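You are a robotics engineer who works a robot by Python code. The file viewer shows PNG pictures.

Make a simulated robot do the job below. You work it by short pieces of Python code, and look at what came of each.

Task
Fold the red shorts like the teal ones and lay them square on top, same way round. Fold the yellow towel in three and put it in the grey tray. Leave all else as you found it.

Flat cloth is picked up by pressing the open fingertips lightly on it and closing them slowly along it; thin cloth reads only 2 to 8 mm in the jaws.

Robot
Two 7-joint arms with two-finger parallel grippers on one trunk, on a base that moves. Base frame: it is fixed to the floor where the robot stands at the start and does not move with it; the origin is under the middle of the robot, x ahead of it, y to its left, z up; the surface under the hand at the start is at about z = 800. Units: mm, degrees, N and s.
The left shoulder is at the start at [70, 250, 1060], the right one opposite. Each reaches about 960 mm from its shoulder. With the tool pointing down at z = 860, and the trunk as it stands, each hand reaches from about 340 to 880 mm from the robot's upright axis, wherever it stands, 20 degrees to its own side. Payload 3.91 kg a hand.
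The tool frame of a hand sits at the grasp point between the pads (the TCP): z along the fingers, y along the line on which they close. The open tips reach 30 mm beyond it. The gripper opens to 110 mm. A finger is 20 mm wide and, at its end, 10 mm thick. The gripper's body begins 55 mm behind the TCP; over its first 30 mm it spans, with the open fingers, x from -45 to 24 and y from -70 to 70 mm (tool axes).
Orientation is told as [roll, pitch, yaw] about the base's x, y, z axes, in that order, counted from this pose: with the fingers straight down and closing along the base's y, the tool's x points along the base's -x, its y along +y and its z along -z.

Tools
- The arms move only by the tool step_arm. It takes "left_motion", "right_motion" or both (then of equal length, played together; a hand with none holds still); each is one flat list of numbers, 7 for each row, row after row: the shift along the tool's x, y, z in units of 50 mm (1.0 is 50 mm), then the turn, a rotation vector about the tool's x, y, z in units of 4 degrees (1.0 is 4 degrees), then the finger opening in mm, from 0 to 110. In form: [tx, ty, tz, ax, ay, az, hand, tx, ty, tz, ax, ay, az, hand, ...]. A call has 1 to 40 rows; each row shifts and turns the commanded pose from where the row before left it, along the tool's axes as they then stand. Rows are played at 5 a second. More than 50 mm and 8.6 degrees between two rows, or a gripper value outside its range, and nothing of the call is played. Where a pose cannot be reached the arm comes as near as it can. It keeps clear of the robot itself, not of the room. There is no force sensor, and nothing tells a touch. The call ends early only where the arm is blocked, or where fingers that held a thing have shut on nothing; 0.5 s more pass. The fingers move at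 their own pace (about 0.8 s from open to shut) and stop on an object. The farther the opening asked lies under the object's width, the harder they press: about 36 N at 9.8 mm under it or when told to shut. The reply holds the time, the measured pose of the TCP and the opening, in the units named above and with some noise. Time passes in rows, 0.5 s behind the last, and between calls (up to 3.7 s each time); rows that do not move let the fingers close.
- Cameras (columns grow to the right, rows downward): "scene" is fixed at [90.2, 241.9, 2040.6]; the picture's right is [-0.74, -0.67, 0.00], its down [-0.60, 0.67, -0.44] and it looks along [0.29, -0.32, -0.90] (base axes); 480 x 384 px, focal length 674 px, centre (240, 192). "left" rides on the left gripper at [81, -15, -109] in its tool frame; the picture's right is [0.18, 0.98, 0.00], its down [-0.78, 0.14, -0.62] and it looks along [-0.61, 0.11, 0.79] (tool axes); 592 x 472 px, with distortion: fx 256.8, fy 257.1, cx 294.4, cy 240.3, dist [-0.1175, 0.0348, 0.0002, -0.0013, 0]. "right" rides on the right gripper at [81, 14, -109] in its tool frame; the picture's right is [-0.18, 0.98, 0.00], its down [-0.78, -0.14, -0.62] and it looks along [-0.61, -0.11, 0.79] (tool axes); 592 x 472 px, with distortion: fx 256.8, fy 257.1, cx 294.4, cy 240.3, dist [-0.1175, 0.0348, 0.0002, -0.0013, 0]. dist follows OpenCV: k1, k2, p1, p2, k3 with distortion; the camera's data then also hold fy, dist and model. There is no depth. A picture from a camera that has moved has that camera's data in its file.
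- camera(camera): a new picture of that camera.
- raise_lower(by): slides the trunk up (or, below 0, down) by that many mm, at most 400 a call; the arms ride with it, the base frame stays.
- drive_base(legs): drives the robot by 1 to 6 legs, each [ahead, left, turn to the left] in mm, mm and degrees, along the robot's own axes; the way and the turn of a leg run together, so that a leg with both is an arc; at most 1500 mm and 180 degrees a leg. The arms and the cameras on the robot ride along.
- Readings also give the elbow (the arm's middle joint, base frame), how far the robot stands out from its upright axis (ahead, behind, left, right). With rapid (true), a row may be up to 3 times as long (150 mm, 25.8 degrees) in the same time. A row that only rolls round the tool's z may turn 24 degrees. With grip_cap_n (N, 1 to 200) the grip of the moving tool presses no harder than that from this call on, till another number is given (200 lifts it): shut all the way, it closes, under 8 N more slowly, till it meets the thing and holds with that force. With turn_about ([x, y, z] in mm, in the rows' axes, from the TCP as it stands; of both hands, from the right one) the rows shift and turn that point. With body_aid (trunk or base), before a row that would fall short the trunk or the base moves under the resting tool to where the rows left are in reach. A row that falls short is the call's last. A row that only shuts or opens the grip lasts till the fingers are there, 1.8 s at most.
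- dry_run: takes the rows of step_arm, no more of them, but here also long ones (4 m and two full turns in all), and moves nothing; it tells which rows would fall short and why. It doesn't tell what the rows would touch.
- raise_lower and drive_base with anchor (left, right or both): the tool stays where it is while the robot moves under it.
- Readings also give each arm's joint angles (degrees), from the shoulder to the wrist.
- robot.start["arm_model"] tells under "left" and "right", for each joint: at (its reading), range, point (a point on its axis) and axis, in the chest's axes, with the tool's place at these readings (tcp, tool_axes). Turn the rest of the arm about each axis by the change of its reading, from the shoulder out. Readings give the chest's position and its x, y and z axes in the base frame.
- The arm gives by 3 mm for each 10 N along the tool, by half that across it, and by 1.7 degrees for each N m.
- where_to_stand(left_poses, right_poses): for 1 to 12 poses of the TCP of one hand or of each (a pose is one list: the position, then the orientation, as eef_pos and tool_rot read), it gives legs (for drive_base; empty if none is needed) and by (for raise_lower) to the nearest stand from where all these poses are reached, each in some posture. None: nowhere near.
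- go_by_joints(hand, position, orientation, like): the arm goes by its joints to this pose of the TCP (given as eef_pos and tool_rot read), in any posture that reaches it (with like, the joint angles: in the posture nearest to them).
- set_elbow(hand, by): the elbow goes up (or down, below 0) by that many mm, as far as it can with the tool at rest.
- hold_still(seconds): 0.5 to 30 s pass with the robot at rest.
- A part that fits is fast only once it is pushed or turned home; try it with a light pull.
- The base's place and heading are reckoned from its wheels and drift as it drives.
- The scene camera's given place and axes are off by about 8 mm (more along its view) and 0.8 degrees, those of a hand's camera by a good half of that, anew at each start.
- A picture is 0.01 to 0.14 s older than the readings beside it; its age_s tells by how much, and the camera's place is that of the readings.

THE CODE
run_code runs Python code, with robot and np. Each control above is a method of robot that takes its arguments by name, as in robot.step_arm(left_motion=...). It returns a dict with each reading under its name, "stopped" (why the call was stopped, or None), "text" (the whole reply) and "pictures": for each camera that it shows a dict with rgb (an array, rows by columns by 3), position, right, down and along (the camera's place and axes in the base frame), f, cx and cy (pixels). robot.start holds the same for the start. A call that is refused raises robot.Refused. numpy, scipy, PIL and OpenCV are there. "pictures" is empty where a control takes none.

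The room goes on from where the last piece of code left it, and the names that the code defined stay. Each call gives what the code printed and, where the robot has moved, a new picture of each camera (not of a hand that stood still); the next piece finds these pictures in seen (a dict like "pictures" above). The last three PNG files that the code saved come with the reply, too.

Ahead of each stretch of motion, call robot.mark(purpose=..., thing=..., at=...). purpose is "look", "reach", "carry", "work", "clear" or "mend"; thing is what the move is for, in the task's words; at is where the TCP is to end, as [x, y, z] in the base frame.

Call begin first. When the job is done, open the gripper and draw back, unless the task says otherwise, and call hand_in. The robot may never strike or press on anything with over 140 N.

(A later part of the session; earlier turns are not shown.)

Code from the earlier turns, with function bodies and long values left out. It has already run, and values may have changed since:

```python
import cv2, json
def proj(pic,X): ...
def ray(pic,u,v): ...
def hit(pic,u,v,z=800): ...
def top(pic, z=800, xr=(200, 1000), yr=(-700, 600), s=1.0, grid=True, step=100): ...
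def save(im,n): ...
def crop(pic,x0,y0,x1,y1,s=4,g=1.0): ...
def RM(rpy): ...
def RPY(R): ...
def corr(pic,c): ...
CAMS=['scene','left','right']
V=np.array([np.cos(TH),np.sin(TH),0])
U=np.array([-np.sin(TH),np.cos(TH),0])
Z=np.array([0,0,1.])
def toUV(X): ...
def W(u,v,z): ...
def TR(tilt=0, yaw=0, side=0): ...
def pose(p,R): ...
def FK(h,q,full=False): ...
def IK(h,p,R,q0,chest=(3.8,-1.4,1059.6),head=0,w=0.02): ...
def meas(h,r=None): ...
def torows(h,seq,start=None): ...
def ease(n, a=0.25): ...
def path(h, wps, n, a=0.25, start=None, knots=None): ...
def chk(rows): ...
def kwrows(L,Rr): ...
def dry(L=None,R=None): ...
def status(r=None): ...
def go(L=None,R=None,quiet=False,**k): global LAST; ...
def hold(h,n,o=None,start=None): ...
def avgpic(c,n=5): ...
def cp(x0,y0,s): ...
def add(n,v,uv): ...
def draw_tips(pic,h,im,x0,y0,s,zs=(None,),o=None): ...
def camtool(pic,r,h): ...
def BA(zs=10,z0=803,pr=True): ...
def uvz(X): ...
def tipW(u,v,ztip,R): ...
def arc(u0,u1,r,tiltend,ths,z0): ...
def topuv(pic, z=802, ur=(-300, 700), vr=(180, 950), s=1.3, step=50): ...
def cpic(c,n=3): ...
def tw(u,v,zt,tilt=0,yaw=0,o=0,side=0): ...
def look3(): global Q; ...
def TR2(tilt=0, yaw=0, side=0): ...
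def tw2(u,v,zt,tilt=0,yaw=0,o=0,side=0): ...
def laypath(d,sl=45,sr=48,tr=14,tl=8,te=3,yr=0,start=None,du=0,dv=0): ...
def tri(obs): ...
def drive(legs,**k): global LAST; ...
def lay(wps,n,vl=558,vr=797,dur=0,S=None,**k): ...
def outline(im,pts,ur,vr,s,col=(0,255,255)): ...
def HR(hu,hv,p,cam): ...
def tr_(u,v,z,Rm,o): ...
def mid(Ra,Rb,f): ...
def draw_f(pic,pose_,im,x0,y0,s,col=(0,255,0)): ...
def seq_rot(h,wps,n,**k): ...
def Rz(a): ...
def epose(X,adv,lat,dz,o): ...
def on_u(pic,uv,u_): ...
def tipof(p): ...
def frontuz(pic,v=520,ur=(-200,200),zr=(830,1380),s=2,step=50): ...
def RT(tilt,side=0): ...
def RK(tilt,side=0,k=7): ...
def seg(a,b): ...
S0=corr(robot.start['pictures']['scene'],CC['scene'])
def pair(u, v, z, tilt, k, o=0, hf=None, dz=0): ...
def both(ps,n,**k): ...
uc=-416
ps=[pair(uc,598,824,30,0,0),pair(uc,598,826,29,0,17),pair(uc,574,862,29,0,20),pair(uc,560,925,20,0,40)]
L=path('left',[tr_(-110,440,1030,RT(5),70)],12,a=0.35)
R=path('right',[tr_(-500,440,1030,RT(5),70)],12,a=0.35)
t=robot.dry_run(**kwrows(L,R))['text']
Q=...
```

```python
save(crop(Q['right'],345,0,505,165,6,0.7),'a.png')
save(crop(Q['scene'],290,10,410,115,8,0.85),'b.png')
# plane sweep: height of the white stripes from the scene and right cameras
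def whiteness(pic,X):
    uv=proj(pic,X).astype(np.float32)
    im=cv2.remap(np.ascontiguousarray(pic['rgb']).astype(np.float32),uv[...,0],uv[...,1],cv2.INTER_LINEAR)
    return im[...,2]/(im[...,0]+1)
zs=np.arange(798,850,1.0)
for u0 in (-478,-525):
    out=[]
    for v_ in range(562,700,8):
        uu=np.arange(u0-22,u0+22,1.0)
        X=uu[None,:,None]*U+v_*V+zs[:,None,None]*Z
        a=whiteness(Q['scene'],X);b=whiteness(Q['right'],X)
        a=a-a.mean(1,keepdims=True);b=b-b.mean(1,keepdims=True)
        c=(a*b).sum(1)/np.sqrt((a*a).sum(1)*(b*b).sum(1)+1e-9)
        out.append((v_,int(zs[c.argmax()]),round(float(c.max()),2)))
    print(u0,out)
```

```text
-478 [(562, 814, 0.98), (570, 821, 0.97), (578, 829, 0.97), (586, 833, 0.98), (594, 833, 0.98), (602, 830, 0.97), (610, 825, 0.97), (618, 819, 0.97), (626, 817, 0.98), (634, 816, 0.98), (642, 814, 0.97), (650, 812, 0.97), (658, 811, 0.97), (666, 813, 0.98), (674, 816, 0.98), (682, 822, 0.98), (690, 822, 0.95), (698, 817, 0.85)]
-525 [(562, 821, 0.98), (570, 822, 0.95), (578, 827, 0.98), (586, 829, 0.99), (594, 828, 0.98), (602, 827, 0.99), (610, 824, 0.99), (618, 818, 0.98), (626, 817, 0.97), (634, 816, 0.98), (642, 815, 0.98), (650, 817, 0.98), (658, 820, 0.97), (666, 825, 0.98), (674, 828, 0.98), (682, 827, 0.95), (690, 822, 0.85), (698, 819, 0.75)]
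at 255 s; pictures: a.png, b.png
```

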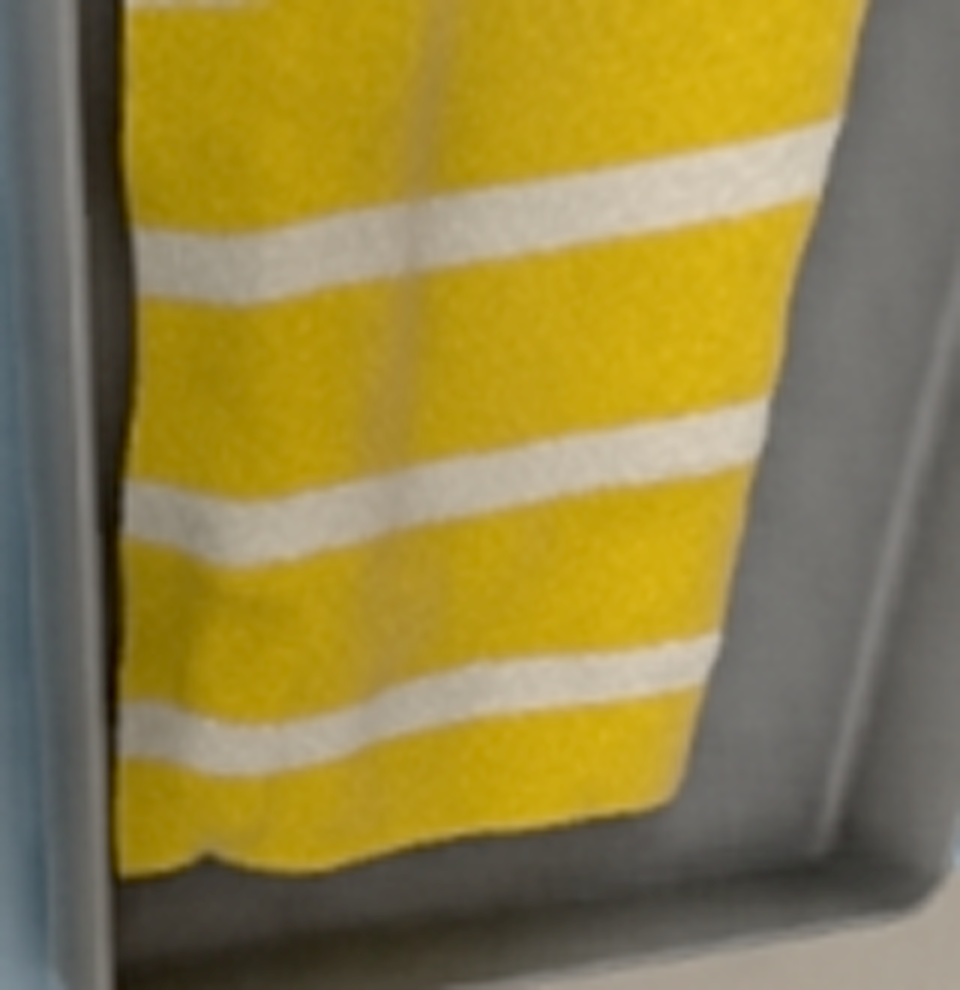

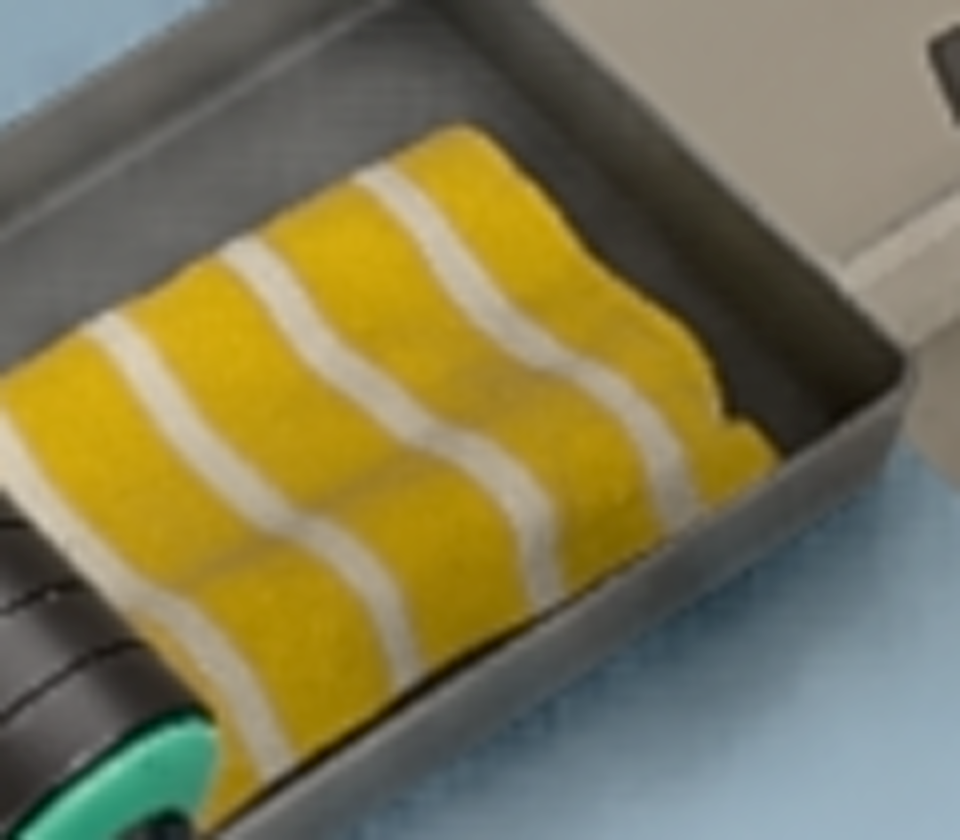

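Request:
hand_in()

```text
Handed in.
```

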